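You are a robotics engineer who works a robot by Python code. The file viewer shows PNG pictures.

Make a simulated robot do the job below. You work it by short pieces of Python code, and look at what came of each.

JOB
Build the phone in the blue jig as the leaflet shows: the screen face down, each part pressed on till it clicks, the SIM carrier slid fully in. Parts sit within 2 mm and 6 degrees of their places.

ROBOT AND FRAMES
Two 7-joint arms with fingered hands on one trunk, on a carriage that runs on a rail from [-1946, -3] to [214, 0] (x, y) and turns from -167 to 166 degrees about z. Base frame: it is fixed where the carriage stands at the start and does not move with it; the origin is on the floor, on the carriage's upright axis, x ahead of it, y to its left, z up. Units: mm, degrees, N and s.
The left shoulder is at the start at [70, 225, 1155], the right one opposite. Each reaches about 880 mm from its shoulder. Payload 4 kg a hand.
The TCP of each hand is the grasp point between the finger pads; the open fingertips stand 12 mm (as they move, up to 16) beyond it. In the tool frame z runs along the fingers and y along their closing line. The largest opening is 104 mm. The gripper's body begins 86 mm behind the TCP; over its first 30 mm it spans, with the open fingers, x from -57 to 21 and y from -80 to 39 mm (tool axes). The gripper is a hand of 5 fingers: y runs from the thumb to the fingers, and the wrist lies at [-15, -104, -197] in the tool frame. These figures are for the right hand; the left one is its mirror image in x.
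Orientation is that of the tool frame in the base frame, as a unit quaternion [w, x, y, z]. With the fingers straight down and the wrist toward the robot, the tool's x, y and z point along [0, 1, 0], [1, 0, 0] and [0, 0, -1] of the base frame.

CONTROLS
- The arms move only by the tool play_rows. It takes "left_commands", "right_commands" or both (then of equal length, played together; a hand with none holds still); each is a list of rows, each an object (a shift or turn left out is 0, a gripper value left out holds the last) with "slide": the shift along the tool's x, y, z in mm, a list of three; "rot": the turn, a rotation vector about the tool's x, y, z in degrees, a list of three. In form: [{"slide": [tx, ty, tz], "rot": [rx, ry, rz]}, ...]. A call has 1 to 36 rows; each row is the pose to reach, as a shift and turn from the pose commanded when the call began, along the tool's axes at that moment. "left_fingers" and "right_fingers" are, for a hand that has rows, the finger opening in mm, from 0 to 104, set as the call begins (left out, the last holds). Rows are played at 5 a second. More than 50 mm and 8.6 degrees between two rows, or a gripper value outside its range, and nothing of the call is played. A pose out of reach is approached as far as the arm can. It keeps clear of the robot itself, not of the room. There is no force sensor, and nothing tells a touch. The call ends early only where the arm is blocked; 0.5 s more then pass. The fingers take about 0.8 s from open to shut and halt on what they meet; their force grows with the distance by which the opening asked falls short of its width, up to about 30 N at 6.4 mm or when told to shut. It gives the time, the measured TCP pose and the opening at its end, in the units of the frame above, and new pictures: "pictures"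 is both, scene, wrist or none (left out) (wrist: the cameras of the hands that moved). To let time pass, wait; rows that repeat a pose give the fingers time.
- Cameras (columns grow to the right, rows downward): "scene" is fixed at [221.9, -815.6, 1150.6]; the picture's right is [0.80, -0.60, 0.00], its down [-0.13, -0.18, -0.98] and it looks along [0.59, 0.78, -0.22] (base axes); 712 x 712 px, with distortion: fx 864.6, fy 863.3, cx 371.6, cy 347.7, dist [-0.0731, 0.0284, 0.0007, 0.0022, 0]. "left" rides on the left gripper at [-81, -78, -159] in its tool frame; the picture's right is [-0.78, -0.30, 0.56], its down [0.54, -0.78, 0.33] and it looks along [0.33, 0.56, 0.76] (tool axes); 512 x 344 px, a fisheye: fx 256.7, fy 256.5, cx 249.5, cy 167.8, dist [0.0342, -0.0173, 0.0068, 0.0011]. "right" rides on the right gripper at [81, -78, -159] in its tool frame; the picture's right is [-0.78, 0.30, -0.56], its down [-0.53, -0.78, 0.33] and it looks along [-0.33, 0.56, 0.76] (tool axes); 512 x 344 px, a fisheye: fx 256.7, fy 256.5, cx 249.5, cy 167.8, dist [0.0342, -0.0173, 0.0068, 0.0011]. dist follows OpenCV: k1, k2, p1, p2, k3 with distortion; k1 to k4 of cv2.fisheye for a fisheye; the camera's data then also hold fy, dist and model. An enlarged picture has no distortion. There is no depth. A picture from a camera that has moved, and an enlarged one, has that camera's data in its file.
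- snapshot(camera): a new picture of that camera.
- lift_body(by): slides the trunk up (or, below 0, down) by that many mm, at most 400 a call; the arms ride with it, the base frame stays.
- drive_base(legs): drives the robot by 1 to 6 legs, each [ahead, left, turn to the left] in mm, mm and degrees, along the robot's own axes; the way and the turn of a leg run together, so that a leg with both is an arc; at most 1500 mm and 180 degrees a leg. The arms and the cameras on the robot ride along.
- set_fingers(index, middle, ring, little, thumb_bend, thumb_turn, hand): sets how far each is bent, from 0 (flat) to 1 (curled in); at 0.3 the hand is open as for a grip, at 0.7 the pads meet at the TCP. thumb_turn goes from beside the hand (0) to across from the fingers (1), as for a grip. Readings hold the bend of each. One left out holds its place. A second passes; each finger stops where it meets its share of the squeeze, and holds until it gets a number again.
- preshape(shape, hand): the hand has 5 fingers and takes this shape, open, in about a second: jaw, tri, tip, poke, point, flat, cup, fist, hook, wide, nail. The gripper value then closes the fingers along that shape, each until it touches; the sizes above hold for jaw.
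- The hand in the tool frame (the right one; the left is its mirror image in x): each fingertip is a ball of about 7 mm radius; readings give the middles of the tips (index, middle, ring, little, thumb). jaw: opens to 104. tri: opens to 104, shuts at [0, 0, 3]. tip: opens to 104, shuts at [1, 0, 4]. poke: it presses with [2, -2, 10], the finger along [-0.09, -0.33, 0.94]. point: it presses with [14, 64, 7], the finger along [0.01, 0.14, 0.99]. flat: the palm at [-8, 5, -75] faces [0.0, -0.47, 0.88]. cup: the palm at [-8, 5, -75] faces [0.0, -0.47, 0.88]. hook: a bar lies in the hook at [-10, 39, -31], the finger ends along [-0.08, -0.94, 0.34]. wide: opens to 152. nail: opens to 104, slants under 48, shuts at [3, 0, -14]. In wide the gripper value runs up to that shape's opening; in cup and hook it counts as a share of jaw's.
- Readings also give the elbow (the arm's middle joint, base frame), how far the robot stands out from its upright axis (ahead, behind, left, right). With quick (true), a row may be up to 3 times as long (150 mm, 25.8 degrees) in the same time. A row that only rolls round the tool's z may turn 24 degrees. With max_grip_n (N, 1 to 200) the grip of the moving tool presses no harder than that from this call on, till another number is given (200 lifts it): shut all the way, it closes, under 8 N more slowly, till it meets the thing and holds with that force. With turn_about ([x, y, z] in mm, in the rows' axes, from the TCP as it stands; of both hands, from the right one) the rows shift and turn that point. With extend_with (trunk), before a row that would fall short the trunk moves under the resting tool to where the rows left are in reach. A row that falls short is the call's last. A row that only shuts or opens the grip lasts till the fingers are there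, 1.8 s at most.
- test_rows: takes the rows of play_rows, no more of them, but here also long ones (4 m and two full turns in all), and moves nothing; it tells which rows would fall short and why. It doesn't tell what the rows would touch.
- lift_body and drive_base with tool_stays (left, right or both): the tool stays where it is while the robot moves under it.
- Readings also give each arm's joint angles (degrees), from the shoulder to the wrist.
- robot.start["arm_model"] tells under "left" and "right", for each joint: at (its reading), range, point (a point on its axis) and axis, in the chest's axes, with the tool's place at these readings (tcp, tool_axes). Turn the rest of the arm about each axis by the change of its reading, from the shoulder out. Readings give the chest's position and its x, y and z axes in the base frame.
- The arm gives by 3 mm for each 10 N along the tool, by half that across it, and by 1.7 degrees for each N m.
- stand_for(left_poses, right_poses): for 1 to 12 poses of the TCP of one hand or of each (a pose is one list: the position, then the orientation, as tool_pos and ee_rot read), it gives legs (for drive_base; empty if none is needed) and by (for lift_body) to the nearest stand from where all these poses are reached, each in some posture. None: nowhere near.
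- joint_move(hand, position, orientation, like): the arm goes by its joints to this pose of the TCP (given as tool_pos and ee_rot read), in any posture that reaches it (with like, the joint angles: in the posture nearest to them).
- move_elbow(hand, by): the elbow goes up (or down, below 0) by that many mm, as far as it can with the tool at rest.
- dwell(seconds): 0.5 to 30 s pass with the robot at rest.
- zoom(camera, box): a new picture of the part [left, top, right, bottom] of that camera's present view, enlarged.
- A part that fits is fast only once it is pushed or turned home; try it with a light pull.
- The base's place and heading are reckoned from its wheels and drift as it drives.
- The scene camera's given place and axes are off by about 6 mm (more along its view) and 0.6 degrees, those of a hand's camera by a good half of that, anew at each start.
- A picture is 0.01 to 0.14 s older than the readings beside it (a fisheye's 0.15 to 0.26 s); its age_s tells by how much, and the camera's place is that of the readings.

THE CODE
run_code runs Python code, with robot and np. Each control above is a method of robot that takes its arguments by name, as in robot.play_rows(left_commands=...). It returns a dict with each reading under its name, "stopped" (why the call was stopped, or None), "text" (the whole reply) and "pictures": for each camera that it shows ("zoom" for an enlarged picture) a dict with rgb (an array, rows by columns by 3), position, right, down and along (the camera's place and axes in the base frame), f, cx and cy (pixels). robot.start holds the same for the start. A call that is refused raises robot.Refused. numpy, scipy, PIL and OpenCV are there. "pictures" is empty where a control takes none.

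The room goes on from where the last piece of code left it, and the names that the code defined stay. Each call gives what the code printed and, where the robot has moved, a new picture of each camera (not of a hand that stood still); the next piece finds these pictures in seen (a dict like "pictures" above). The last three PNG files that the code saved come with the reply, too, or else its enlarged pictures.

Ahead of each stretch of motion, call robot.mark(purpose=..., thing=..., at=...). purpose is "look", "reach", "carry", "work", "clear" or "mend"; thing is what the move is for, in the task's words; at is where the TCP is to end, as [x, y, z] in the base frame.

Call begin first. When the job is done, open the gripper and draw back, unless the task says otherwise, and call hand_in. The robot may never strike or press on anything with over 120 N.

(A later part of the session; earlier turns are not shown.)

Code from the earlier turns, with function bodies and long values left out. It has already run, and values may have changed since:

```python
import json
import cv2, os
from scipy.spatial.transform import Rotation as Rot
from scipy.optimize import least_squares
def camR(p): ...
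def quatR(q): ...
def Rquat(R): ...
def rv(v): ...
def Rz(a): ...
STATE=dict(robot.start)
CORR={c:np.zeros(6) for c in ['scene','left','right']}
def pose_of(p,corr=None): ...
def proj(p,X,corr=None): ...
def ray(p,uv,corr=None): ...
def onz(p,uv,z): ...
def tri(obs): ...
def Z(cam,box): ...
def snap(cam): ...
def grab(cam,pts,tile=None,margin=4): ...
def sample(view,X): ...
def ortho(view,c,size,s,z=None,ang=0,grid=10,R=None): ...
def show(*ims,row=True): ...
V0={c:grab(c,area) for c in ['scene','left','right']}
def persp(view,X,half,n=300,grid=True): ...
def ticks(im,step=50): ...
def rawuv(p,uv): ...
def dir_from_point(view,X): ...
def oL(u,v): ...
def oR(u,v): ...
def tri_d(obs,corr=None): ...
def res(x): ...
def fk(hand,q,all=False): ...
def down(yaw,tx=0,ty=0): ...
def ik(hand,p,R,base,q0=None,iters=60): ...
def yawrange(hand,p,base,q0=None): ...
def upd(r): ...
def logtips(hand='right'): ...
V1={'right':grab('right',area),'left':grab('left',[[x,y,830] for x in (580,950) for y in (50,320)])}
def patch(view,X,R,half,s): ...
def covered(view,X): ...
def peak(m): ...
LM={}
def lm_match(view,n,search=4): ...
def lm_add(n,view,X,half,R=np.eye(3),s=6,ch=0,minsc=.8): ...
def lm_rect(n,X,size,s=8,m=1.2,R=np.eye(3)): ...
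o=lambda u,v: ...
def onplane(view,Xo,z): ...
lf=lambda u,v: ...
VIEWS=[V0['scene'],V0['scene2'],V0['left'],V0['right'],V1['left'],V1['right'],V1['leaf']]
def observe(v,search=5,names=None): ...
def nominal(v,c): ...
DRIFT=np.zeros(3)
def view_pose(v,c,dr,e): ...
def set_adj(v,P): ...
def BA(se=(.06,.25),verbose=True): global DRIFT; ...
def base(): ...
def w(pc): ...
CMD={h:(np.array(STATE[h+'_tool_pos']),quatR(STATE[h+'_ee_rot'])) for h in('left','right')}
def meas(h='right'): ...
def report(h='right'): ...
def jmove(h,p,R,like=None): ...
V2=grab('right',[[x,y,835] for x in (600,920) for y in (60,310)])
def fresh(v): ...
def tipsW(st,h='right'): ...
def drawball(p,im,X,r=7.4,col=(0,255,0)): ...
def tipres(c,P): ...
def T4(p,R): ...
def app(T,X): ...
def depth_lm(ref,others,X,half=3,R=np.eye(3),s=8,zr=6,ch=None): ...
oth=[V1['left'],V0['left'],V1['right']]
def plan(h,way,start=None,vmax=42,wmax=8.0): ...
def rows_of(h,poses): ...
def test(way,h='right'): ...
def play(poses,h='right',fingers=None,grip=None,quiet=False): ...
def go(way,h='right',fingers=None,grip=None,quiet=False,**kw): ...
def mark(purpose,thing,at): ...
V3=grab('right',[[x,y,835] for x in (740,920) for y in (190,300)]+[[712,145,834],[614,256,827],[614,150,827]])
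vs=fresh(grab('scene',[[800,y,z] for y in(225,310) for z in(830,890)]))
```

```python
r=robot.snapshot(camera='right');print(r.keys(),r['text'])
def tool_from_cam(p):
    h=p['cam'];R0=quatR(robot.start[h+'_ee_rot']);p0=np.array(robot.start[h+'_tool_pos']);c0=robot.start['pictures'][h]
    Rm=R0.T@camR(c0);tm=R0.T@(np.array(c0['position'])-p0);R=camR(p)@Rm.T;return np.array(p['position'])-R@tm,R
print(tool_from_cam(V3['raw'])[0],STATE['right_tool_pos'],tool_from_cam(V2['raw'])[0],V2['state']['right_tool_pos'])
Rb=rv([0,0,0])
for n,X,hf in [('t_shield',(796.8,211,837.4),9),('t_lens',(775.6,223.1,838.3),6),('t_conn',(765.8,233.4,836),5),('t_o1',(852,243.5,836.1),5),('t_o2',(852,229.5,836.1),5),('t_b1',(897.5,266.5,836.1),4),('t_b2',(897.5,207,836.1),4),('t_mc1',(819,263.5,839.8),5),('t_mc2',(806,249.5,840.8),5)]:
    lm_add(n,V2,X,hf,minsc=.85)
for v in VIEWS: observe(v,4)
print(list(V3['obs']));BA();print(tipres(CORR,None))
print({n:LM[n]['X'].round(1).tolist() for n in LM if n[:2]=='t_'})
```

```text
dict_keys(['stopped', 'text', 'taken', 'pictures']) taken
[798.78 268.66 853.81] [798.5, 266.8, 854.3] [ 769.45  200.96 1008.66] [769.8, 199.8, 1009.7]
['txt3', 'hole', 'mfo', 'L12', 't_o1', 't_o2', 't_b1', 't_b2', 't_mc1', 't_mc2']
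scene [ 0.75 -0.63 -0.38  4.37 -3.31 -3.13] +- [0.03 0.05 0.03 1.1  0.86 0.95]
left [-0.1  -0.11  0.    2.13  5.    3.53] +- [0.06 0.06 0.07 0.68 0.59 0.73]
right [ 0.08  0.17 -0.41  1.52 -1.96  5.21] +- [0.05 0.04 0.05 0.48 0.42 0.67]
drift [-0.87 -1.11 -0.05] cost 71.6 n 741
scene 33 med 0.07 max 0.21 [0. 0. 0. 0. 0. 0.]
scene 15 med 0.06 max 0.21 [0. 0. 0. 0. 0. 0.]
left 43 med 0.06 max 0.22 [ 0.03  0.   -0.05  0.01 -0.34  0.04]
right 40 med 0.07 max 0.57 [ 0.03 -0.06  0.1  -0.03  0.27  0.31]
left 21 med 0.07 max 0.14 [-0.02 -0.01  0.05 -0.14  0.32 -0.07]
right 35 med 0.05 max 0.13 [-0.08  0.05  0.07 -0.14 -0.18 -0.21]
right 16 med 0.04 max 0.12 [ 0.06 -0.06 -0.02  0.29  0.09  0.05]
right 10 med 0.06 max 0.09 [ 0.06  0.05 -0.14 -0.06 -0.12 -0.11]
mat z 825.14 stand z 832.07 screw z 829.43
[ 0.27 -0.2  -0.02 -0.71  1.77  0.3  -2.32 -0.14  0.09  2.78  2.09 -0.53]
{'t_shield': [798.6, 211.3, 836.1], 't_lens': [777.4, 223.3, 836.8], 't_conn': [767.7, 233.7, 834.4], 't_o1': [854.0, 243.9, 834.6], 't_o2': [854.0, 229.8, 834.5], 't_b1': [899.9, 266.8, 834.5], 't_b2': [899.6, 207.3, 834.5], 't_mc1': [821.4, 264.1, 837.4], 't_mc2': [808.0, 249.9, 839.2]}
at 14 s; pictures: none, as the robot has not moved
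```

```python
print(tool_from_cam(V1['right']['raw'])[0],V1['right']['state']['right_tool_pos'])
print('seen',tool_from_cam(dict(seen['right'],cam='right'))[0] if 'right' in seen else None)
r=upd(robot.dwell(seconds=0.5));report();print(STATE['right_joint angles'],STATE['chest position'],w(fk('right',STATE['right_joint angles'])[0]))
s=snap('right');print(tool_from_cam(s)[0],np.degrees(Rot.from_matrix(tool_from_cam(s)[1]@CMD['right'][1].T).as_rotvec()))
V3b=fresh(grab('right',[[x,y,835] for x in (800,910) for y in (200,280)]));
for n in V3['obs']:
    a=lm_match(V3b,n);
    if a: print(n,np.degrees(dir_from_point(V3b,a[0])-V3['obs'][n])*np.pi/180*np.linalg.norm(a[0]-V3b['raw']['position']))
```

```text
[ 792.52  -93.05 1154.13] [792.1, -94.1, 1153.6]
seen [798.78 268.66 853.81]
t 14.4 right at [798.5 266.7 854.4] err [-0.7  0.3 -1.6] rot err [-0.05  0.1   0.03] w 48.2 tips [1.0, 30.8, -12.3] [0.0, -32.0, -13.7]
[78.2, -14.9, -89.2, 41.2, 46.6, -101.0, 115.7] [211.7, 0.5, 1155.8] [797.95 267.3  855.39]
[798.83 268.58 853.83] [-0.13  0.18  0.28]
hole [ 0.76 -0.3  -0.03]
mfo [ 0.73 -0.19 -0.21]
t_o1 [ 0.56 -0.47  0.01]
t_o2 [ 0.59 -0.47 -0.02]
t_b1 [ 0.69 -0.38  0.04]
t_b2 [ 0.71 -0.34 -0.09]
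t_mc1 [ 0.69 -0.41  0.1 ]
t_mc2 [ 0.59 -0.44  0.07]
at 14 s; pictures: scene, 257_zoom.png, 258_zoom.png, 259_zoom.png
```

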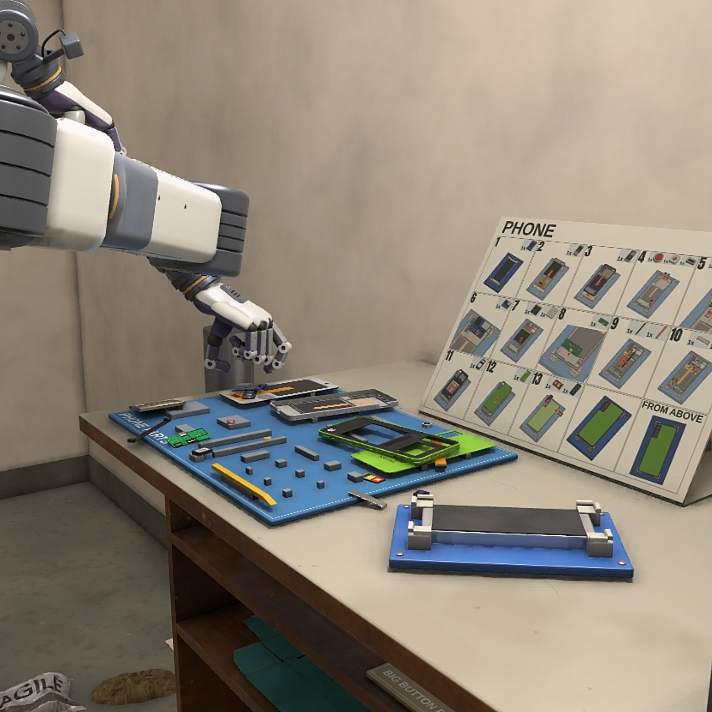

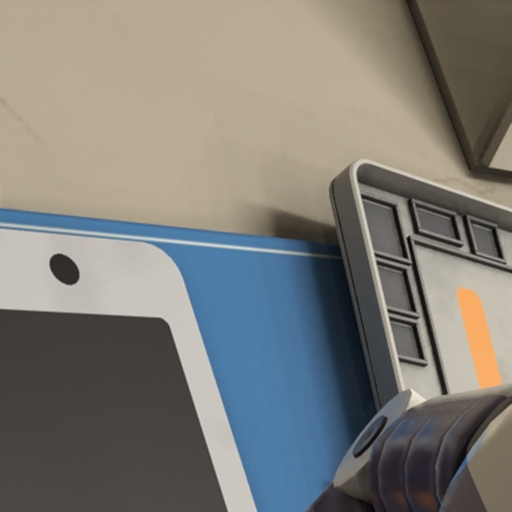

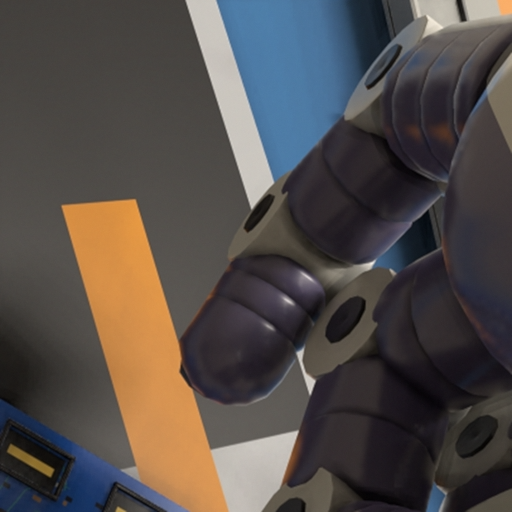

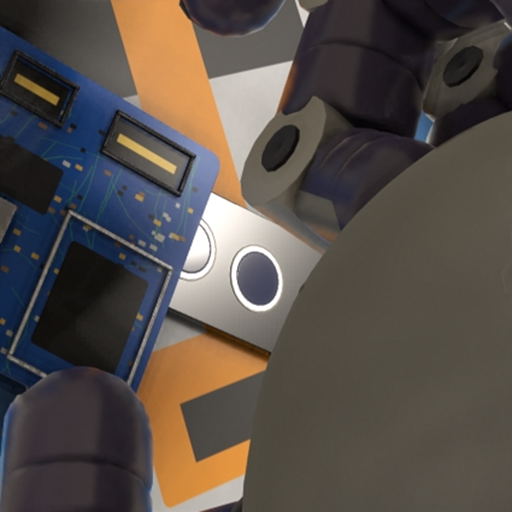

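```python
VIEWS.remove(V3) if False else VIEWS.pop()
def stamp(v):
    h=v['cam']
    if h!='scene': v['cmd']=CMD[h]
    return v
def prior_e(v):
    """mean of the pose estimates (camera's, reading, command) as an offset from the camera's"""
    if v['cam']=='scene': return np.zeros(6)
    h=v['cam'];pc,Rc=tool_from_cam(v['raw']);L=[(np.array(v['state'][h+'_tool_pos']),quatR(v['state'][h+'_ee_rot']))]
    E=[np.zeros(6)]+[np.r_[np.degrees(Rot.from_matrix(R@Rc.T).as_rotvec()),p-pc] for p,R in L]
    return np.mean(E,0)
def view_pose(v,c,dr,e):
    if 'e0' not in v: v['e0']=prior_e(v);v['nom']=(camR(v['raw']),np.array(v['raw']['position'],float));v['tp']=tool_from_cam(v['raw'])[0] if v['cam']!='scene' else None
    R,t=v['nom'];R,t=R@rv(c[:3]),t+R@c[3:]
    if v['cam']!='scene':
        e=e+v['e0'];E=rv(e[:3]);R=E@R;t=v['tp']+E@(t-v['tp'])+e[3:]
    if v.get('old'): Rd=Rz(dr[2]);R=Rd@R;t=Rd@t+[dr[0],dr[1],0]
    return R,t
def vtool(v):
    """tool pose of a located view"""
    h=v['cam'];R0=quatR(robot.start[h+'_ee_rot']);p0=np.array(robot.start[h+'_tool_pos']);c0=robot.start['pictures'][h]
    Rm=R0.T@camR(c0);tm=R0.T@(np.array(c0['position'])-p0)+Rm@CORR[h][3:];Rm=Rm@rv(CORR[h][:3])
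    Rc,tc=pose_of(v['raw']);R=Rc@Rm.T;return tc-R@tm,R
V3=stamp(fresh(grab('right',[[x,y,835] for x in (740,920) for y in (190,300)]+[[712,145,834],[614,256,827],[614,150,827]])));VIEWS.append(V3);observe(V3,4)
BA(se=(.1,.45));print(tipres(CORR,None));print('visual tool',vtool(V3)[0],'cmd',CMD['right'][0])
vs=fresh(grab('scene',[[800,y,z] for y in(225,310) for z in(830,890)]))
p,R=vtool(V3);T=[p+R@STATE['right_fingertips'][i] for i in(0,4)];print(T)
a=persp(V3,(801,268,855),50,(560,480));b=persp(vs,(801,268,855),48,(840,480))
for q in(a,b):
    for X in T: drawball(q,q['rgb'],X)
show(a['rgb'],ticks(b['rgb']))
print({n:LM[n]['X'].round(1).tolist() for n in LM if n[:2]=='t_'})
```

```text
scene [ 0.75 -0.52 -0.35  1.92 -3.87 -2.24] +- [0.03 0.07 0.03 1.36 0.91 1.4 ]
left [-0.02 -0.02  0.17  2.32  4.6   3.51] +- [0.08 0.08 0.09 0.85 0.78 0.86]
right [ 0.04  0.2  -0.36  1.27 -1.83  4.77] +- [0.07 0.06 0.07 0.53 0.52 0.76]
drift [-0.92 -0.69 -0.05] cost 57.5 n 744
scene 33 med 0.06 max 0.25 [0. 0. 0. 0. 0. 0.]
scene 15 med 0.06 max 0.21 [0. 0. 0. 0. 0. 0.]
left 43 med 0.06 max 0.22 [ 0.04 -0.04  0.03  0.05 -0.39  0.28]
right 40 med 0.07 max 0.59 [ 0.03 -0.05  0.05 -0.1   0.25  0.39]
left 21 med 0.05 max 0.14 [-0.04  0.03 -0.05 -0.23  0.36 -0.37]
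right 35 med 0.05 max 0.13 [-0.12  0.01  0.04 -0.11 -0.07 -0.02]
right 16 med 0.05 max 0.11 [ 0.07 -0.03 -0.06  0.52  0.03 -0.2 ]
right 11 med 0.03 max 0.07 [ 0.07  0.05 -0.01 -0.18 -0.17 -0.1 ]
mat z 826.18 stand z 833.11 screw z 830.45
[ 0.51 -0.87 -0.14 -0.47  1.11  0.18 -2.64 -0.31  0.11  2.41  1.87 -0.48]
visual tool [798.49 267.47 854.01] cmd [799.2 266.4 856. ]
[array([822.48, 248.08, 866.24]), array([774.33, 288.41, 867.78])]
{'t_shield': [798.2, 210.4, 837.1], 't_lens': [777.2, 222.5, 837.9], 't_conn': [767.4, 232.9, 835.5], 't_o1': [853.7, 242.8, 835.6], 't_o2': [853.7, 228.8, 835.5], 't_b1': [899.5, 265.6, 835.5], 't_b2': [899.0, 206.2, 835.6], 't_mc1': [821.2, 263.1, 838.4], 't_mc2': [807.9, 249.0, 840.1]}
at 14 s; pictures: v0018.png
```

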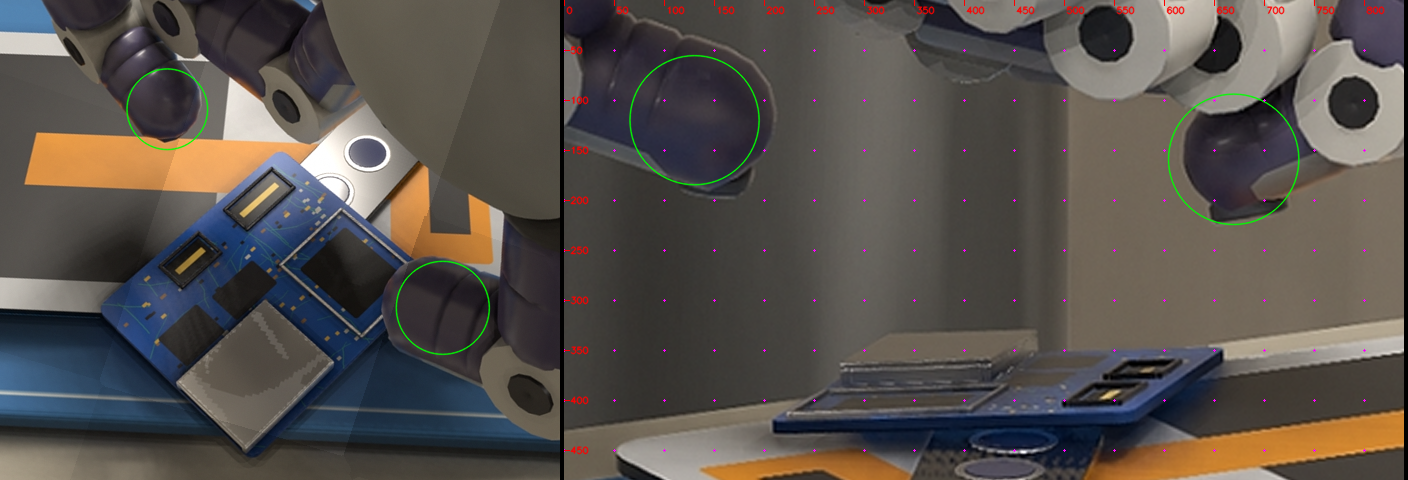

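```python
def rect(cx,cy,lx,ly,z,cut=0.0,z0=None,sides='0123'):
    """edges of a rectangle's top at z (z0: its foot, for the silhouette); 0:+x 1:+y 2:-x 3:-y"""
    a,b=lx/2,ly/2;E={'0':((a,-b+cut),(a,b-cut)),'1':((a-cut,b),(-a+cut,b)),'2':((-a,b-cut),(-a,-b+cut)),'3':((-a+cut,-b),(a-cut,-b))}
    return [(np.array([cx+E[k][0][0],cy+E[k][0][1],z]),np.array([cx+E[k][1][0],cy+E[k][1][1],z]),z0) for k in sides]
def circ(cx,cy,r,z,n=12,z0=None):
    a=np.arange(n+1)*2*np.pi/n;rr=r/np.cos(np.pi/n)**.67;P=np.c_[cx+rr*np.cos(a),cy+rr*np.sin(a),np.full(n+1,z)]
    return [(P[i],P[i+1],z0) for i in range(n)]
def segs_for(model,T,view):
    t=app(np.linalg.inv(T),pose_of(view['raw'])[1]);out=[]
    for a,b,z0 in model:
        if z0 is not None:
            d=b-a;n=np.array([d[1],-d[0],0])
            if n@(t-a)>0: a=np.r_[a[:2],z0];b=np.r_[b[:2],z0]
        out.append((a,b))
    return out
def occluded(view,X,balls):
    t=pose_of(view['raw'])[1];d=X-t;L=np.linalg.norm(d,axis=-1);d=d/L[:,None];m=np.zeros(len(X),bool)
    for c,r in balls:
        s=(c-t)@d.T;m|=(np.linalg.norm(np.cross(d,c-t),axis=-1)<r)&(s<L+3)
    return m
def edge_obs(model,T,view,S,step=1.0,balls=()):
    P=[];D=[]
    for a,b in segs_for(model,T,view):
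        L=np.linalg.norm(b-a);n=max(1,int(L/step))
        for s in (np.arange(n)+.5)/n: P.append(a+(b-a)*s);D.append((b-a)/L)
    P=np.array(P);Xw=app(T,P);Dw=np.array(D)@T[:3,:3].T;t=pose_of(view['raw'])[1];ry=Xw-t;dist=np.linalg.norm(ry,axis=1);ry/=dist[:,None]
    N=np.cross(ry,Dw);sn=np.linalg.norm(N,axis=1);N/=sn[:,None]
    ds=np.arange(-S-.6,S+.61,.05);G=0
    I=np.mean([sample(view,Xw[:,None]+N[:,None]*ds[None,:,None]+Dw[:,None]*k).astype(np.float32) for k in(-.35,0,.35)],0)
    from scipy.ndimage import gaussian_filter1d
    G=np.linalg.norm(gaussian_filter1d(np.sqrt(I+8)*16,2,axis=1,order=1),axis=2)*20
    W=G*np.exp(-(ds/S)**2/2*1.2)*(abs(ds)<=S);pk=(G>=np.roll(G,1,1))&(G>=np.roll(G,-1,1));W=W*pk;j=W.argmax(1);i=np.arange(len(P));j=np.clip(j,1,len(ds)-2)
    g0,g1,g2=G[i,j-1],G[i,j],G[i,j+1];dl=ds[j]+.05*np.clip((g0-g2)/(2*(g0-2*g1+g2)-1e-9),-1,1)
    ok=(g1>25)&(sn>.25)&(W.max(1)>0)&~occluded(view,Xw,balls)
    return P[ok],(Xw+N*dl[:,None])[ok],N[ok]
def fit(model,T,views,dof='xyr',S=(2,1,.5,.35),prior=None,balls=(),verbose=True):
    """dof: x y z shifts, a b r turns about the part's own x y z"""
    T0=T.copy();k=['xyzabr'.index(c) for c in dof];x=np.zeros(len(k))
    def mk(x): f=np.zeros(6);f[k]=x;return T0@T4(f[:3],rv(f[3:]))
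    sg=np.array(prior or [3,3,3,8,8,8])[k]
    for s in S:
        O=[edge_obs(model,mk(x),v,s,balls=balls) for v in views];P,M,N=[np.concatenate([o[i] for o in O]) for i in range(3)]
        f=lambda x:np.r_[((app(mk(x),P)-M)*N).sum(1)/(s/4),x/sg]
        x=least_squares(f,x,loss='cauchy').x
    T=mk(x);e=((app(T,P)-M)*N).sum(1)
    if verbose: print('fit',pstr(T),'pts',[len(o[0]) for o in O],'in',[int((abs(((app(T,o[0])-o[1])*o[2]).sum(1))<.12).sum()) for o in O],'med %.2f'%np.median(abs(e)))
    return T
def pstr(T):
    e=Rot.from_matrix(T[:3,:3]).as_euler('ZYX',degrees=True);return 'p [%.2f %.2f %.2f] yaw %.1f pitch %.1f roll %.1f'%(*T[:3,3],*e)
def PT4(x,y,z,yaw=0,pitch=0,roll=0): return T4([x,y,z],Rot.from_euler('ZYX',[yaw,pitch,roll],degrees=True).as_matrix())
def draw(p,model,T,col=(255,255,0),im=None):
    im=p['rgb'] if im is None else im
    for a,b in segs_for(model,T,p['view']):
        u=proj(p,app(T,np.array([a,b])))
        if np.abs(u).max()<1e4: cv2.line(im,tuple(int(c*16) for c in u[0]),tuple(int(c*16) for c in u[1]),col,1,cv2.LINE_AA,4)
    return im
def look(views,X,half,items=(),n=(480,400),gain=1.0):
    ims=[]
    for v in views:
        p=persp(v,X,half,n)
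        if gain!=1: p['rgb']=(255*(p['rgb']/255.)**(1/gain)).astype(np.uint8)
        for it,col in zip(items,[(255,255,0),(0,255,0),(255,0,255),(0,255,255)]): draw(p,it[0],it[1],col)
        ims.append(p['rgb'])
    show(*ims)
M={};POSE={}
M['board']=rect(0,0,42,47.5,0,2,z0=-1.0)
POSE['board']=fit(M['board'],PT4(802,268.3,838.3,139.5,4,6),[V3,V2,vs,V1['left'],V0['left']],'xyzabr')
look([V3,V2,vs],POSE['board'][:3,3],36,[(M['board'],POSE['board'])],gain=1.3)
```

```text
fit p [802.59 267.57 837.84] yaw 138.0 pitch 5.7 roll 7.4 pts [101, 134, 136, 131, 129] in [67, 82, 71, 67, 76] med 0.10
at 14 s; pictures: v0019.png
```

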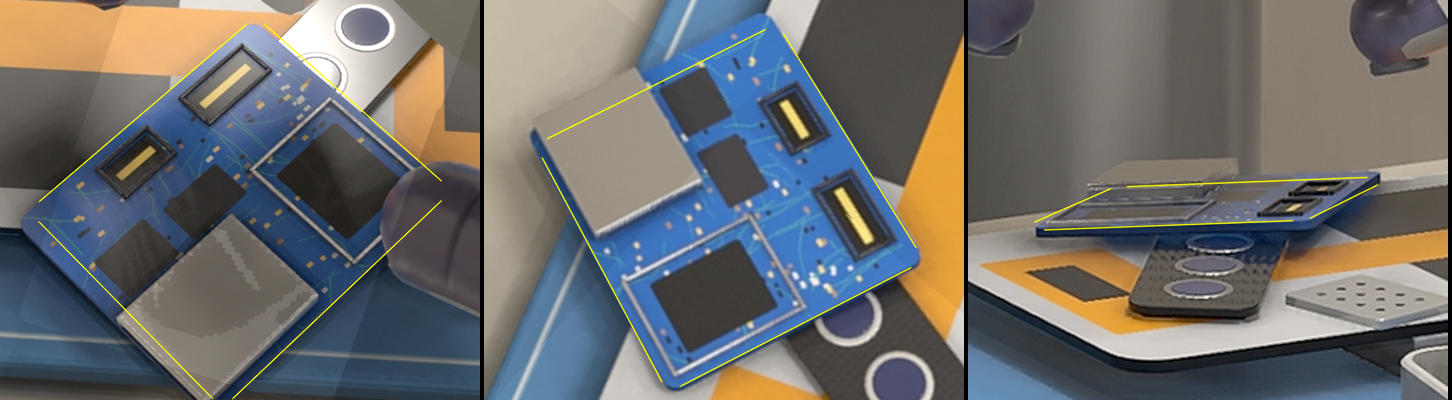

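```python
from scipy.ndimage import gaussian_filter1d
def seg_arr(model,T,view):
    s=segs_for(model,T,view);return np.array([a for a,b in s]),np.array([b for a,b in s])
def edge_obs(model,T,view,S,step=1.0,balls=()):
    A,B=seg_arr(model,T,view);L=np.linalg.norm(B-A,axis=1);K=[];F=[]
    for k,l in enumerate(L):
        n=max(1,int(l/step));K+=[k]*n;F+=list((np.arange(n)+.5)/n)
    K=np.array(K);F=np.array(F)[:,None];P=A[K]+(B-A)[K]*F;D=(B-A)[K]/L[K,None]
    Xw=app(T,P);Dw=D@T[:3,:3].T;t=pose_of(view['raw'])[1];ry=Xw-t;dist=np.linalg.norm(ry,axis=1);ry/=dist[:,None]
    N=np.cross(ry,Dw);sn=np.linalg.norm(N,axis=1);N/=sn[:,None]
    ds=np.arange(-S-.6,S+.61,.05)
    I=np.mean([sample(view,Xw[:,None]+N[:,None]*ds[None,:,None]+Dw[:,None]*k).astype(np.float32) for k in(-.35,0,.35)],0)
    G=np.linalg.norm(gaussian_filter1d(np.sqrt(I+8)*16,2,axis=1,order=1),axis=2)*20
    W=G*np.exp(-(ds/S)**2/2*1.2)*(abs(ds)<=S);pk=(G>=np.roll(G,1,1))&(G>=np.roll(G,-1,1));W=W*pk;j=W.argmax(1);i=np.arange(len(P));j=np.clip(j,1,len(ds)-2)
    g0,g1,g2=G[i,j-1],G[i,j],G[i,j+1];dl=ds[j]+.05*np.clip((g0-g2)/(2*(g0-2*g1+g2)-1e-9),-1,1)
    ok=(g1>25)&(sn>.25)&(W.max(1)>0)&~occluded(view,Xw,list(balls)+view.get('balls',[]))
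    return K[ok],F[ok],(Xw+N*dl[:,None])[ok],N[ok]
def fit(model,T,views,dof='xyr',S=(2,1,.5,.35),prior=None,balls=(),par=None,psig=1.5,verbose=True,step=1.0):
    """dof: x y z shifts, a b r turns about the part's own x y z; par: start sizes if model is a function"""
    T0=T.copy();k=['xyzabr'.index(c) for c in dof];nk=len(k);p0=np.array(par if par is not None else [],float);x=np.zeros(nk+len(p0))
    def mk(x): f=np.zeros(6);f[k]=x[:nk];return T0@T4(f[:3],rv(f[3:]))
    md=lambda x:model(*(p0+x[nk:])) if par is not None else model
    sg=np.r_[np.array(prior or [3,3,3,8,8,8])[k],np.ones(len(p0))*psig]
    def errs(x,O):
        T=mk(x);m=md(x);out=[]
        for v,(K,F,Mm,N) in zip(views,O):
            A,B=seg_arr(m,T,v);out.append(((app(T,A[K]+(B-A)[K]*F)-Mm)*N).sum(1))
        return out
    for s in S:
        O=[edge_obs(md(x),mk(x),v,s,step,balls) for v in views]
        x=least_squares(lambda x:np.r_[np.concatenate(errs(x,O))/(s/4),x/sg],x,loss='cauchy').x
    T=mk(x);E=errs(x,O)
    if verbose: print('fit',pstr(T),'pts',[len(e) for e in E],'in',[int((abs(e)<.12).sum()) for e in E],'med %.2f'%np.median(abs(np.concatenate(E))),p0+x[nk:] if par is not None else '')
    return T if par is None else (T,p0+x[nk:])
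f=lambda a,b,t:rect(0,0,a,b,0,2,z0=-t)
POSE['board'],pr=fit(f,POSE['board']@PT4(0,-1.2,.3),[V3,V2,vs,V1['left'],V0['left']],'xyzabr',par=[42,50,1.1],S=(1.2,.8,.5,.35))
M['board']=f(*pr)
look([V3,V2,vs],POSE['board'][:3,3],38,[(M['board'],POSE['board'])],gain=1.3)
print(app(POSE['board'],[[21,0,-1],[-21,0,-1],[21,25,-1],[-21,25,-1],[-21,-25,-1],[21,-25,-1]]))
```

```text
fit p [803.54 268.48 837.21] yaw 138.8 pitch 5.2 roll 5.6 pts [154, 149, 157, 149, 146] in [107, 135, 113, 68, 94] med 0.06 [42.36 50.47 -0.41]
[[787.81 282.12 834.32]
 [819.27 254.56 838.12]
 [771.25 263.55 836.74]
 [802.71 235.99 840.54]
 [835.84 273.13 835.69]
 [804.37 300.7  831.9 ]]
at 14 s; pictures: v0020.png
```

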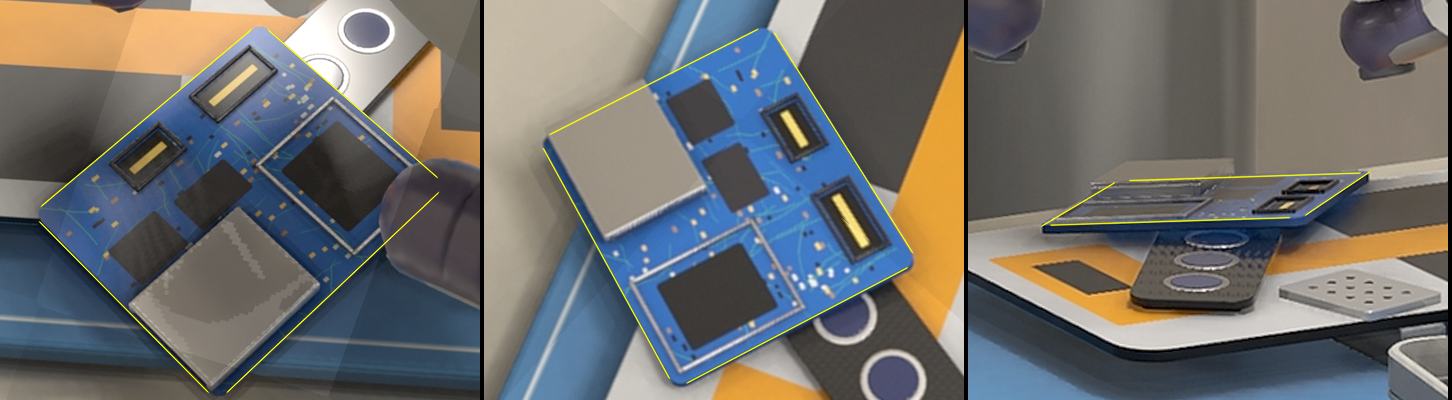

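```python
M['board']=rect(0,0,42,50,0,2,z0=-1.2)
POSE['board']=fit(M['board'],POSE['board']@PT4(0,0,.4),[V3,V2,vs,V1['left'],V0['left']],'xyzabr',S=(.6,.4,.3))
def locate(v,search=3,se=(.12,.5),verbose=True):
    fresh(v);observe(v,search);ns=list(v['obs'])
    if ns:
        P=np.array([LM[n]['X'] for n in ns]);D=np.array([v['obs'][n] for n in ns])
        def f(e):
            R,t=view_pose(v,CORR[v['cam']],DRIFT,e);Y=(P-t)@R;return np.r_[(np.cross(Y,D)/.1).ravel(),e/([se[0]]*3+[se[1]]*3)]
        s=least_squares(f,np.zeros(6),loss='soft_l1');v['e']=s.x;set_adj(v,view_pose(v,CORR[v['cam']],DRIFT,s.x))
        er=np.linalg.norm(s.fun[:-6].reshape(-1,3),axis=1)*.1
        if verbose: print('located by',len(ns),'med %.2f max %.2f'%(np.median(er),er.max()),'e',s.x)
    elif verbose: print('no landmarks')
    return v
def fingerballs(v,h='right'):
    p,R=vtool(v);f=v['state'][h+'_fingertips'];return [(p+R@f[0],7.5),(p+R@f[4],9.3)]
ERR={'right':(np.zeros(3),np.eye(3)),'left':(np.zeros(3),np.eye(3))}
def see(X=None,rad=45,h='right',extra=(),scene=True,wait=True):
    if wait: upd(robot.dwell(seconds=0.5))
    X=CMD[h][0] if X is None else np.asarray(X,float)
    cube=[X+[a,b,c] for a in(-rad,rad) for b in(-rad,rad) for c in(-5,15)]
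    v=stamp(grab(h,cube));
    for n in extra:
        Y=LM[n]['X'] if isinstance(n,str) else n
        uv=proj(v['raw'],Y)
        if 10<uv[0]<502 and 10<uv[1]<334 and not covered(v,Y): c=np.clip(uv,42,[470,302]);v['tiles'].append(Z(h,[c[0]-42,c[1]-42,c[0]+42,c[1]+42]))
    locate(v);p,R=vtool(v);ERR[h]=(p-CMD[h][0],R@CMD[h][1].T);v['balls']=fingerballs(v,h)
    print('visual tool',p,'err',ERR[h][0],'rot',np.degrees(Rot.from_matrix(ERR[h][1]).as_rotvec()),'| read err',meas(h)[0]-CMD[h][0],'w',STATE[h+'_grip_width'])
    s=None
    if scene: s=fresh(grab('scene',[X+[a,b,c] for a in(-rad*.7,rad*.7) for b in(-rad*.7,rad*.7) for c in(-5,20)]));s['balls']=v['balls']
    return v,s
def comp(p,R,h='right'): return np.asarray(p,float)-ERR[h][0],ERR[h][1].T@R
p,R=vtool(V3);ERR['right']=(p-CMD['right'][0],R@CMD['right'][1].T)
B=POSE['board'];Rg=np.array([-B[:3,1],-B[:3,0],-B[:3,2]]).T
pg=app(B,[0,0,-2.0])-Rg@[1.0,.3,-5.8];print(pg)
go([comp(pg+[0,0,7],Rg)+(8,)])
v,s=see(B[:3,3],extra=['hole','t_b1','t_b2','t_o1'])
look([v,s],B[:3,3]+[0,0,5],42,[(M['board'],B)],n=(700,420),gain=1.3)
```

```text
fit p [803.58 268.46 837.42] yaw 138.9 pitch 5.3 roll 5.3 pts [152, 130, 151, 143, 135] in [85, 98, 98, 67, 65] med 0.10 
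[802.76 266.9  829.75]
t 15.4 right at [801.9 265.7 844.5] err [-1.57 -0.13  5.77] rot err [2.85 0.26 0.44] w 48.2 tips [1.0, 30.8, -12.3] [0.0, -32.0, -13.7]
located by 6 med 0.05 max 0.09 e [-0.04  0.09 -0.11 -0.11 -0.05 -1.39]
visual tool [801.96 266.45 843.39] err [-1.51  0.62  4.66] rot [2.84 0.39 0.35] | read err [-1.67 -0.03  5.87] w 48.2
at 16 s; pictures: scene, right, v0021.png
```

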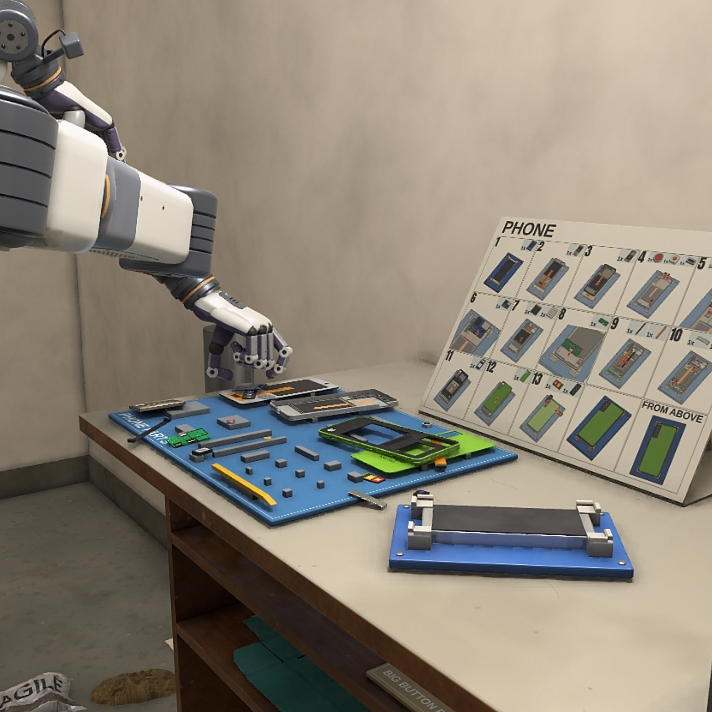

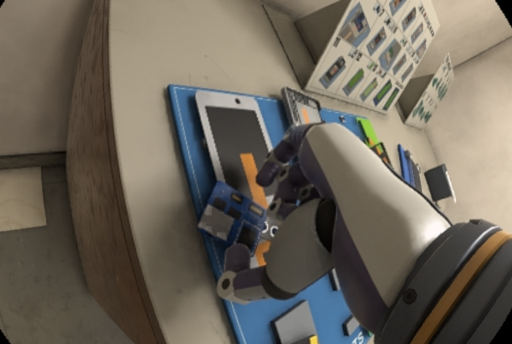

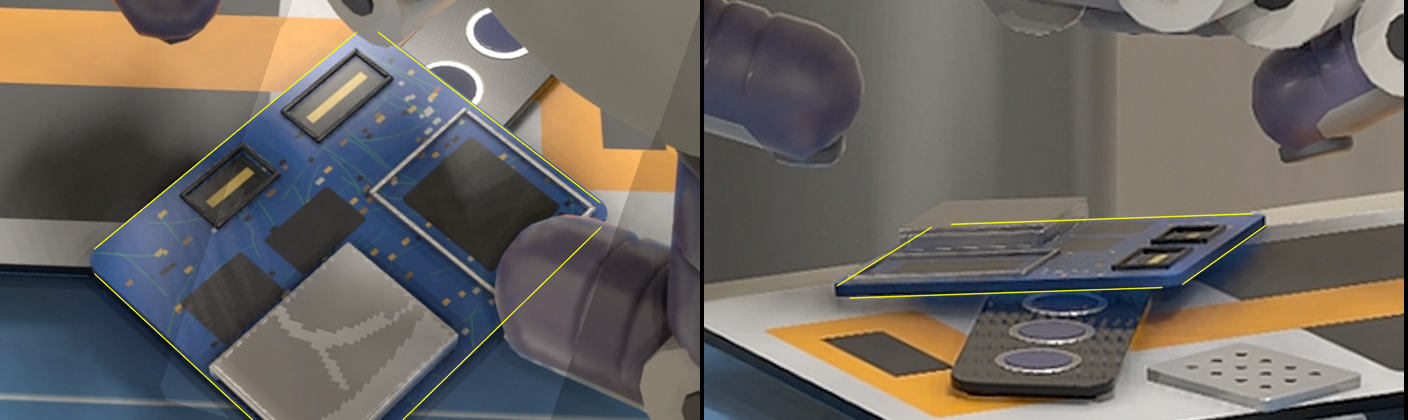

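```python
print(STATE['right_joint angles'],STATE['chest position'],STATE['right_elbow'])
r=robot.test_rows(right_commands=[{}]);print(r['text'])
p,R=vtool(v);print([p+R@f for f in STATE['right_fingertips']]);print([CMD['right'][0]+CMD['right'][1]@f for f in STATE['right_fingertips']])
test([(pg,Rg)])
for zb in(1155,1100,1060):
    b=base()[:3]+(zb,);print(zb,ik('right',pg,Rg,b,STATE['right_joint angles'],100))
```

```text
[77.4, -20.7, -91.4, 30.1, 45.3, -99.8, 111.1] [211.7, 0.4, 1155.8] [592.0, 48.7, 1088.4]
every row is in reach
right fingertips at the last pose, as now bent (base frame): [[826.0, 247.0, 860.0], [793.0, 266.0, 892.0], [780.0, 256.0, 901.0], [771.0, 248.0, 909.0], [779.0, 289.0, 857.0]]
[array([825.74, 247.99, 857.35]), array([793.04, 266.28, 890.91]), array([779.78, 255.79, 899.71]), array([771.52, 248.96, 907.43]), array([777.8 , 288.54, 855.23])]
[array([827.04, 247.94, 853.75]), array([794.23, 268.06, 886.14]), array([780.85, 258.1 , 895.35]), array([772.5 , 251.72, 903.35]), array([779.37, 288.62, 849.3 ])]
right hand would fall short: row 1 (row 1: the arm would meet the robot's body; short by 9.0 mm and 0.0 degrees; the last pose is in reach with the trunk moved by -50.0 mm; with extend_with the robot looks for a place from which the rows are in reach)
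right fingertips at the last pose, as now bent (base frame): [[826.0, 249.0, 851.0], [792.0, 267.0, 883.0], [780.0, 258.0, 892.0], [771.0, 250.0, 900.0], [778.0, 290.0, 848.0]]
1155 (array([ 75.15, -20.7 , -89.98,  30.1 ,  41.09, -99.87, 110.51]), np.float64(8.926220042553124))
1100 (array([  80.96,  -20.7 ,  -89.99,   31.58,   45.29, -104.5 ,  108.72]), np.float64(3.8373956412988695))
1060 (array([  86.76,  -21.78,  -94.72,   30.18,   53.63, -105.83,  107.4 ]), np.float64(0.061719607241022836))
at 16 s; pictures: scene
```

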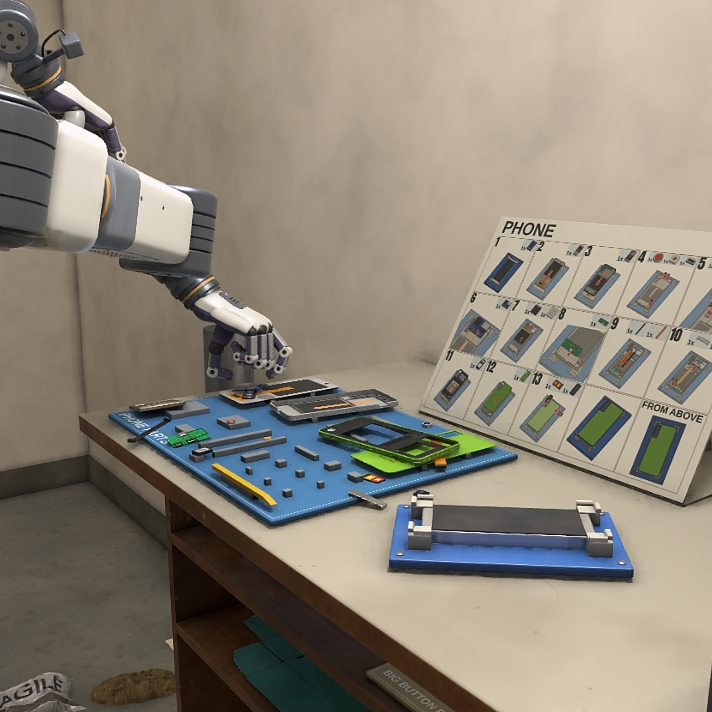

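```python
import re
def sync(h='right',n=10):
    """recover the pose the robot holds as commanded"""
    rng=np.random.default_rng(0);A=[];Bp=[];F=np.array(STATE[h+'_fingertips'])
    for i in range(n):
        s=rng.uniform(-150,150,3);t=robot.test_rows(**{h+'_commands':[{'slide':[float(a) for a in s]}]})['text']
        m=re.search(h+r' fingertips at the last pose.*?: (\[\[.*?\]\])',t);A.append(F+s);Bp.append(json.loads(m.group(1)))
    A=np.concatenate(A);Bp=np.concatenate(Bp);R=Rot.align_vectors(Bp-Bp.mean(0),A-A.mean(0))[0].as_matrix();p=Bp.mean(0)-R@A.mean(0)
    print('sync',h,p,'was',CMD[h][0],'rms %.2f'%np.std(Bp-(A@R.T+p)),'rot',np.degrees(Rot.from_matrix(R@CMD[h][1].T).as_rotvec()));CMD[h]=(p,R)
_upd=upd
LAST=[None]
def upd(r):
    LAST[0]=r['text']
    for k,v in r.items():
        if k not in('pictures','text'): STATE[k]=v
    extra=[l for l in r['text'].split('\n') if l.split(':')[0] not in STATE]
    if extra or r.get('stopped'): print('NOTE:',extra,r.get('stopped'))
    return r
r=upd(robot.drive_base(legs=[[0,0,10]],tool_stays='right'));print(base(),STATE['right_joint angles']);sync();report()
```

```text
(211.8, 0.3, np.float64(29.841532566107706), 1156.0) [76.9, -0.7, -89.4, 53.2, 46.8, -108.0, 121.1]
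sync right [802.35 266.74 844.43] was [803.47 265.83 838.73] rms 0.50 rot [ 2.9  -0.04  0.57]
t 18.1 right at [802.5 266.  844.4] err [ 0.15 -0.74 -0.03] rot err [0.04 0.11 0.04] w 48.2 tips [1.0, 30.8, -12.3] [0.0, -32.0, -13.7]
at 18 s; pictures: scene, left
```

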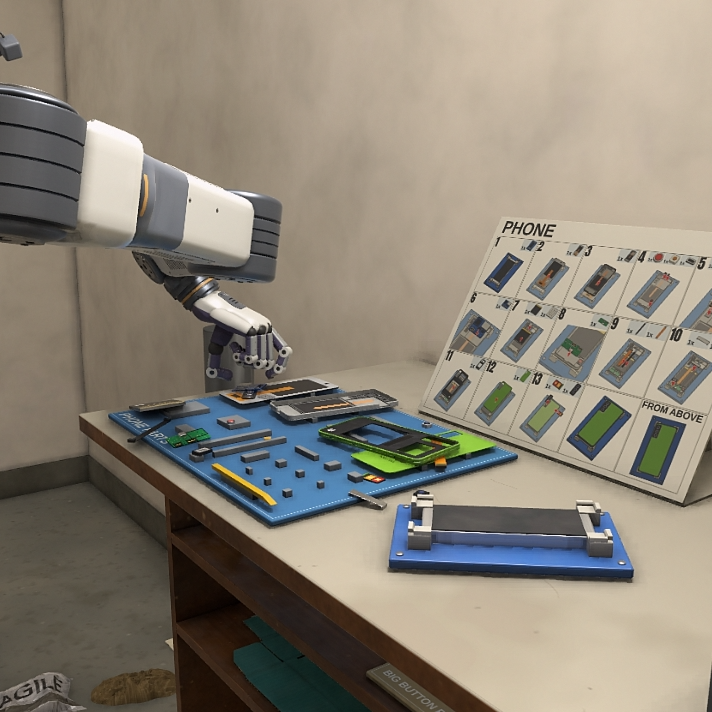

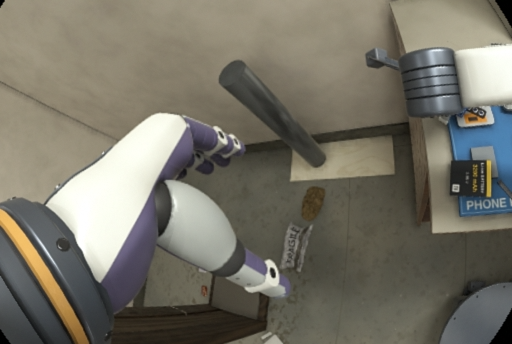

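```python
v,s=see(B[:3,3],extra=['hole','t_b1','t_b2','t_o1'],scene=False,wait=False)
test([comp(pg,Rg)])
go([comp(pg+[0,0,7],Rg)+(8,),comp(pg,Rg)+(4,)])
v,s=see(B[:3,3],extra=['hole','t_b1','t_b2','t_o1']);print('want',pg)
look([v,s],B[:3,3]+[0,0,3],42,[(M['board'],B)],n=(700,420),gain=1.3)
```

```text
located by 6 med 0.05 max 0.08 e [-0.08 -0.   -0.06 -1.01  0.92 -0.73]
visual tool [801.75 267.25 843.1 ] err [-0.6   0.51 -1.33] rot [-0.07  0.13 -0.01] | read err [ 0.15 -0.74 -0.03] w 48.2
every row is in reach
right fingertips at the last pose, as now bent (base frame): [[827.0, 248.0, 847.0], [794.0, 268.0, 878.0], [781.0, 259.0, 887.0], [772.0, 252.0, 895.0], [780.0, 290.0, 842.0]]
t 19.3 right at [802.9 265.4 831.6] err [-0.46 -0.99  0.52] rot err [-0.02  0.29 -0.15] w 48.2 tips [1.0, 30.8, -12.3] [0.0, -32.0, -13.7]
located by 5 med 0.03 max 0.08 e [-0.03  0.04 -0.03 -0.15  0.66 -1.39]
visual tool [802.69 266.1  829.86] err [-0.66 -0.29 -1.22] rot [-0.13  0.31 -0.08] | read err [-0.66 -0.69  0.72] w 48.2
want [802.76 266.9  829.75]
at 20 s; pictures: scene, right, v0022.png
```

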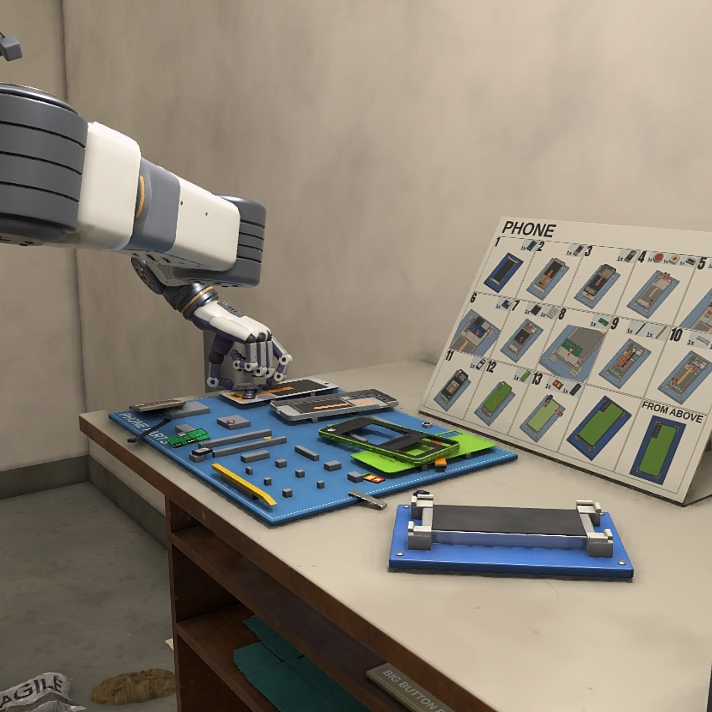

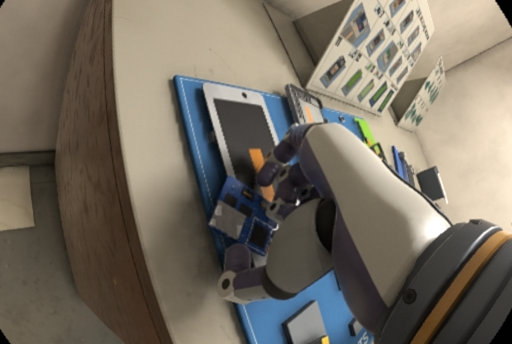

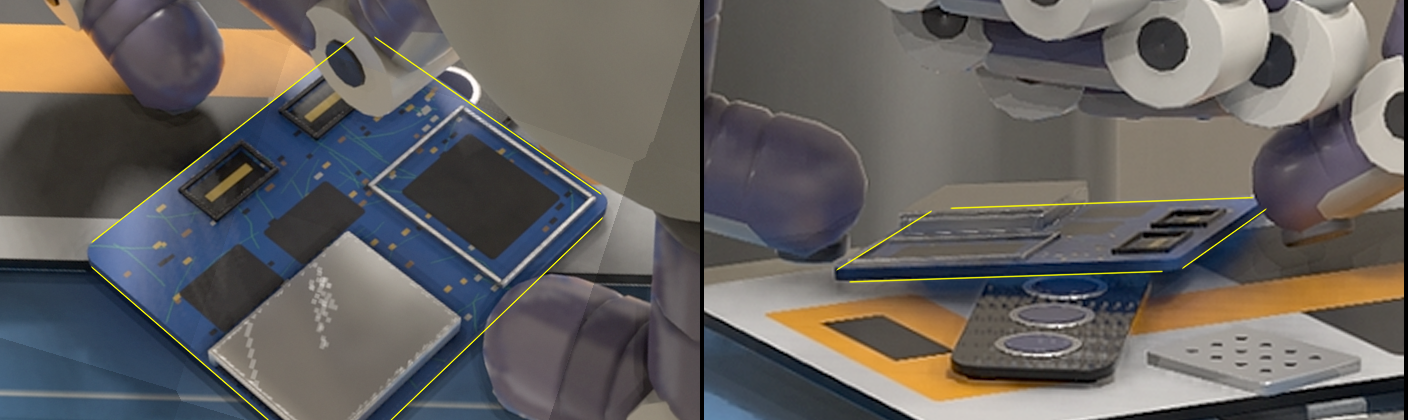

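```python
play([CMD['right']],fingers=0,grip=5);logtips()
v,s=see(B[:3,3],extra=['hole','t_b1','t_b2','t_o1']);logtips()
B2=fit(M['board'],B,[v,s],'xyzabr');print(pstr(B))
look([v,s],B[:3,3]+[0,0,3],42,[(M['board'],B2)],n=(700,420),gain=1.3)
```

```text
t 21.2 right at [802.7 265.7 831.7] err [-0.66 -0.69  0.62] rot err [-0.08  0.15  0.01] w 35.4 tips [2.7, 25.0, -13.3] [1.0, -26.1, -14.9]
right nail w 35.4 idx [2.7, 25.0, -13.3] th [1.0, -26.1, -14.9] bend [0.67, 0.96, 0.98, 0.99, 0.46, 1.0]
located by 5 med 0.04 max 0.09 e [-0.02  0.03 -0.07  0.04  0.57 -1.33]
visual tool [802.78 266.   829.92] err [-0.58 -0.39 -1.16] rot [-0.12  0.31 -0.11] | read err [-0.76 -0.69  0.72] w 35.2
right nail w 35.2 idx [2.7, 25.0, -13.3] th [2.4, -27.0, -15.2] bend [0.67, 0.99, 1.0, 1.0, 0.46, 1.0]
fit p [803.95 269.20 838.01] yaw 137.8 pitch 6.4 roll 4.2 pts [126, 114] in [87, 56] med 0.08 
p [803.58 268.46 837.42] yaw 138.9 pitch 5.3 roll 5.3
at 22 s; pictures: scene, right, v0023.png
```

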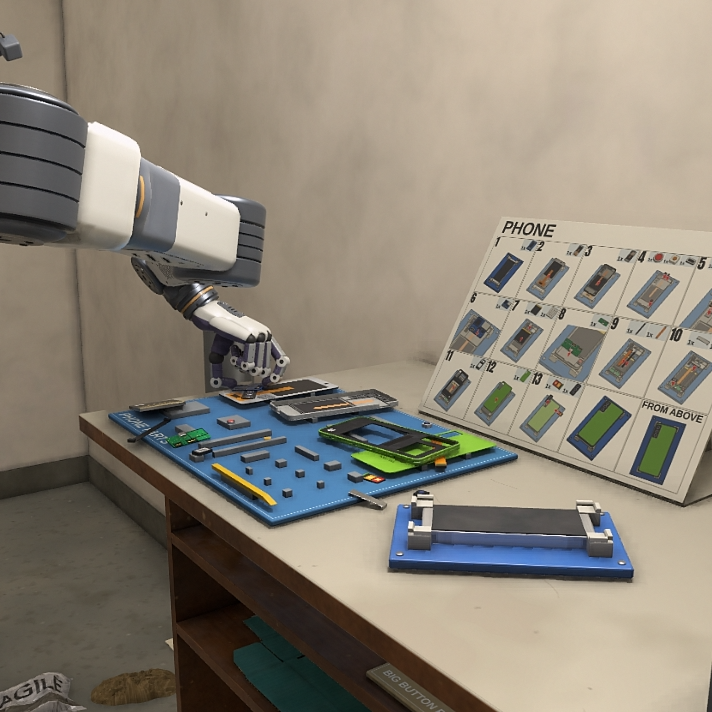

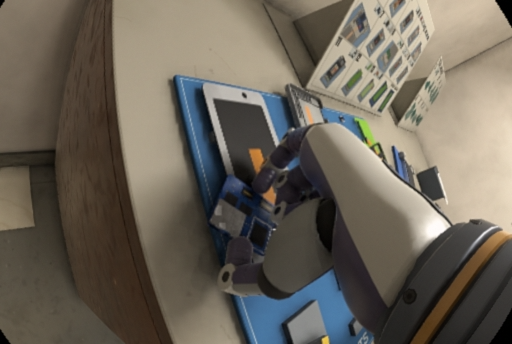

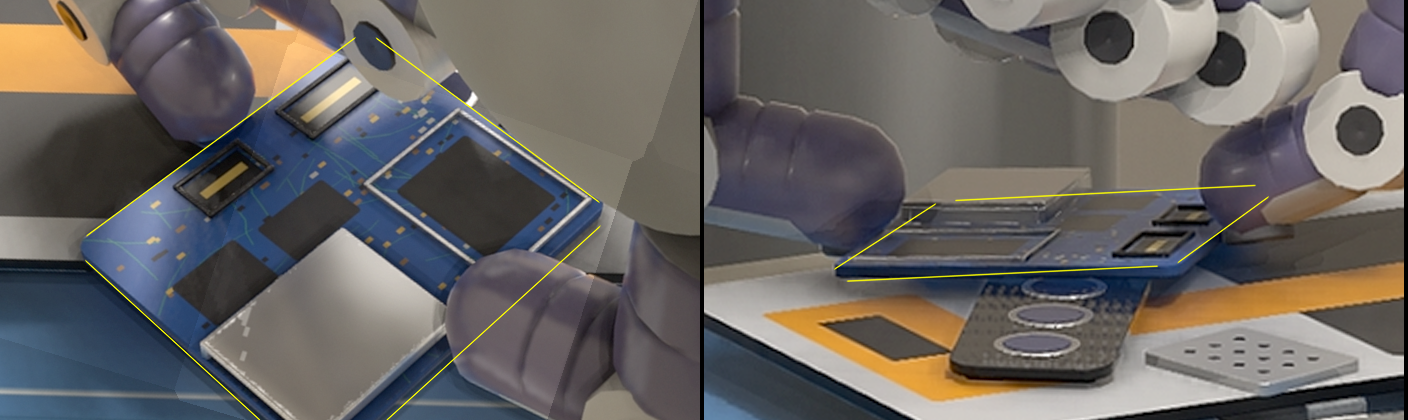

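```python
for n in('t_mc1','t_mc2'): LM[n]['gone']=True
mark('carry','main board, off the screen to a free place by the jig',(650,-400,815))
p,R=CMD['right'];go([(p+[0,0,24],R,8)])
v,s=see(B[:3,3]+[0,0,24],extra=['hole','t_b1','t_b2','t_o1']);logtips()
B3=fit(M['board'],T4([0,0,24],np.eye(3))@B2,[v,s],'xyzabr');INH=np.linalg.inv(T4(*vtool(v)))@B3;print('in hand',pstr(INH))
look([v,s],B3[:3,3]+[0,0,0],42,[],n=(700,420),gain=1.3)
for X in[(855,-185,821),(770,-183,821),(715,-385,821),(592,-228,821)]:
    print(depth_lm(V0['right'],[V0['scene'],V1['right']],X,half=10,s=4,zr=5),depth_lm(V0['right'],[V0['scene']],X,half=10,s=4,zr=5))
```

```text
t 22.7 right at [804.3 266.4 856.4] err [0.94 0.01 1.32] rot err [-0.08  0.15  0.01] w 35.0 tips [2.7, 25.0, -13.3] [2.4, -27.0, -15.2]
located by 5 med 0.04 max 0.09 e [-0.01  0.02 -0.11 -0.36  0.37 -1.64]
visual tool [803.7  266.38 853.99] err [ 0.35 -0.01 -1.09] rot [-0.18  0.36 -0.14] | read err [ 1.14 -0.09  1.02] w 35.0
right nail w 35.0 idx [2.7, 25.0, -13.3] th [2.4, -27.0, -15.2] bend [0.67, 1.0, 1.0, 1.0, 0.46, 1.0]
fit p [804.77 268.73 862.19] yaw 138.2 pitch 3.9 roll 2.1 pts [116, 113] in [90, 95] med 0.04 
in hand p [1.67 -0.00 -8.43] yaw -89.6 pitch 1.3 roll 176.6
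(array([ 857.46, -184.88,  818.1 ]), 0.6) (array([ 857.55, -184.87,  818.  ]), 0.57)
(array([ 766.89, -183.21,  825.6 ]), 0.7) (array([ 766.83, -183.22,  825.7 ]), 0.61)
(array([ 716.74, -386.13,  817.9 ]), 0.43) (array([ 716.74, -386.13,  817.9 ]), 0.85)
(array([ 593.  , -228.15,  817.8 ]), 0.62) (array([ 593.  , -228.15,  817.8 ]), 0.89)
at 23 s; pictures: scene, right, v0024.png
```

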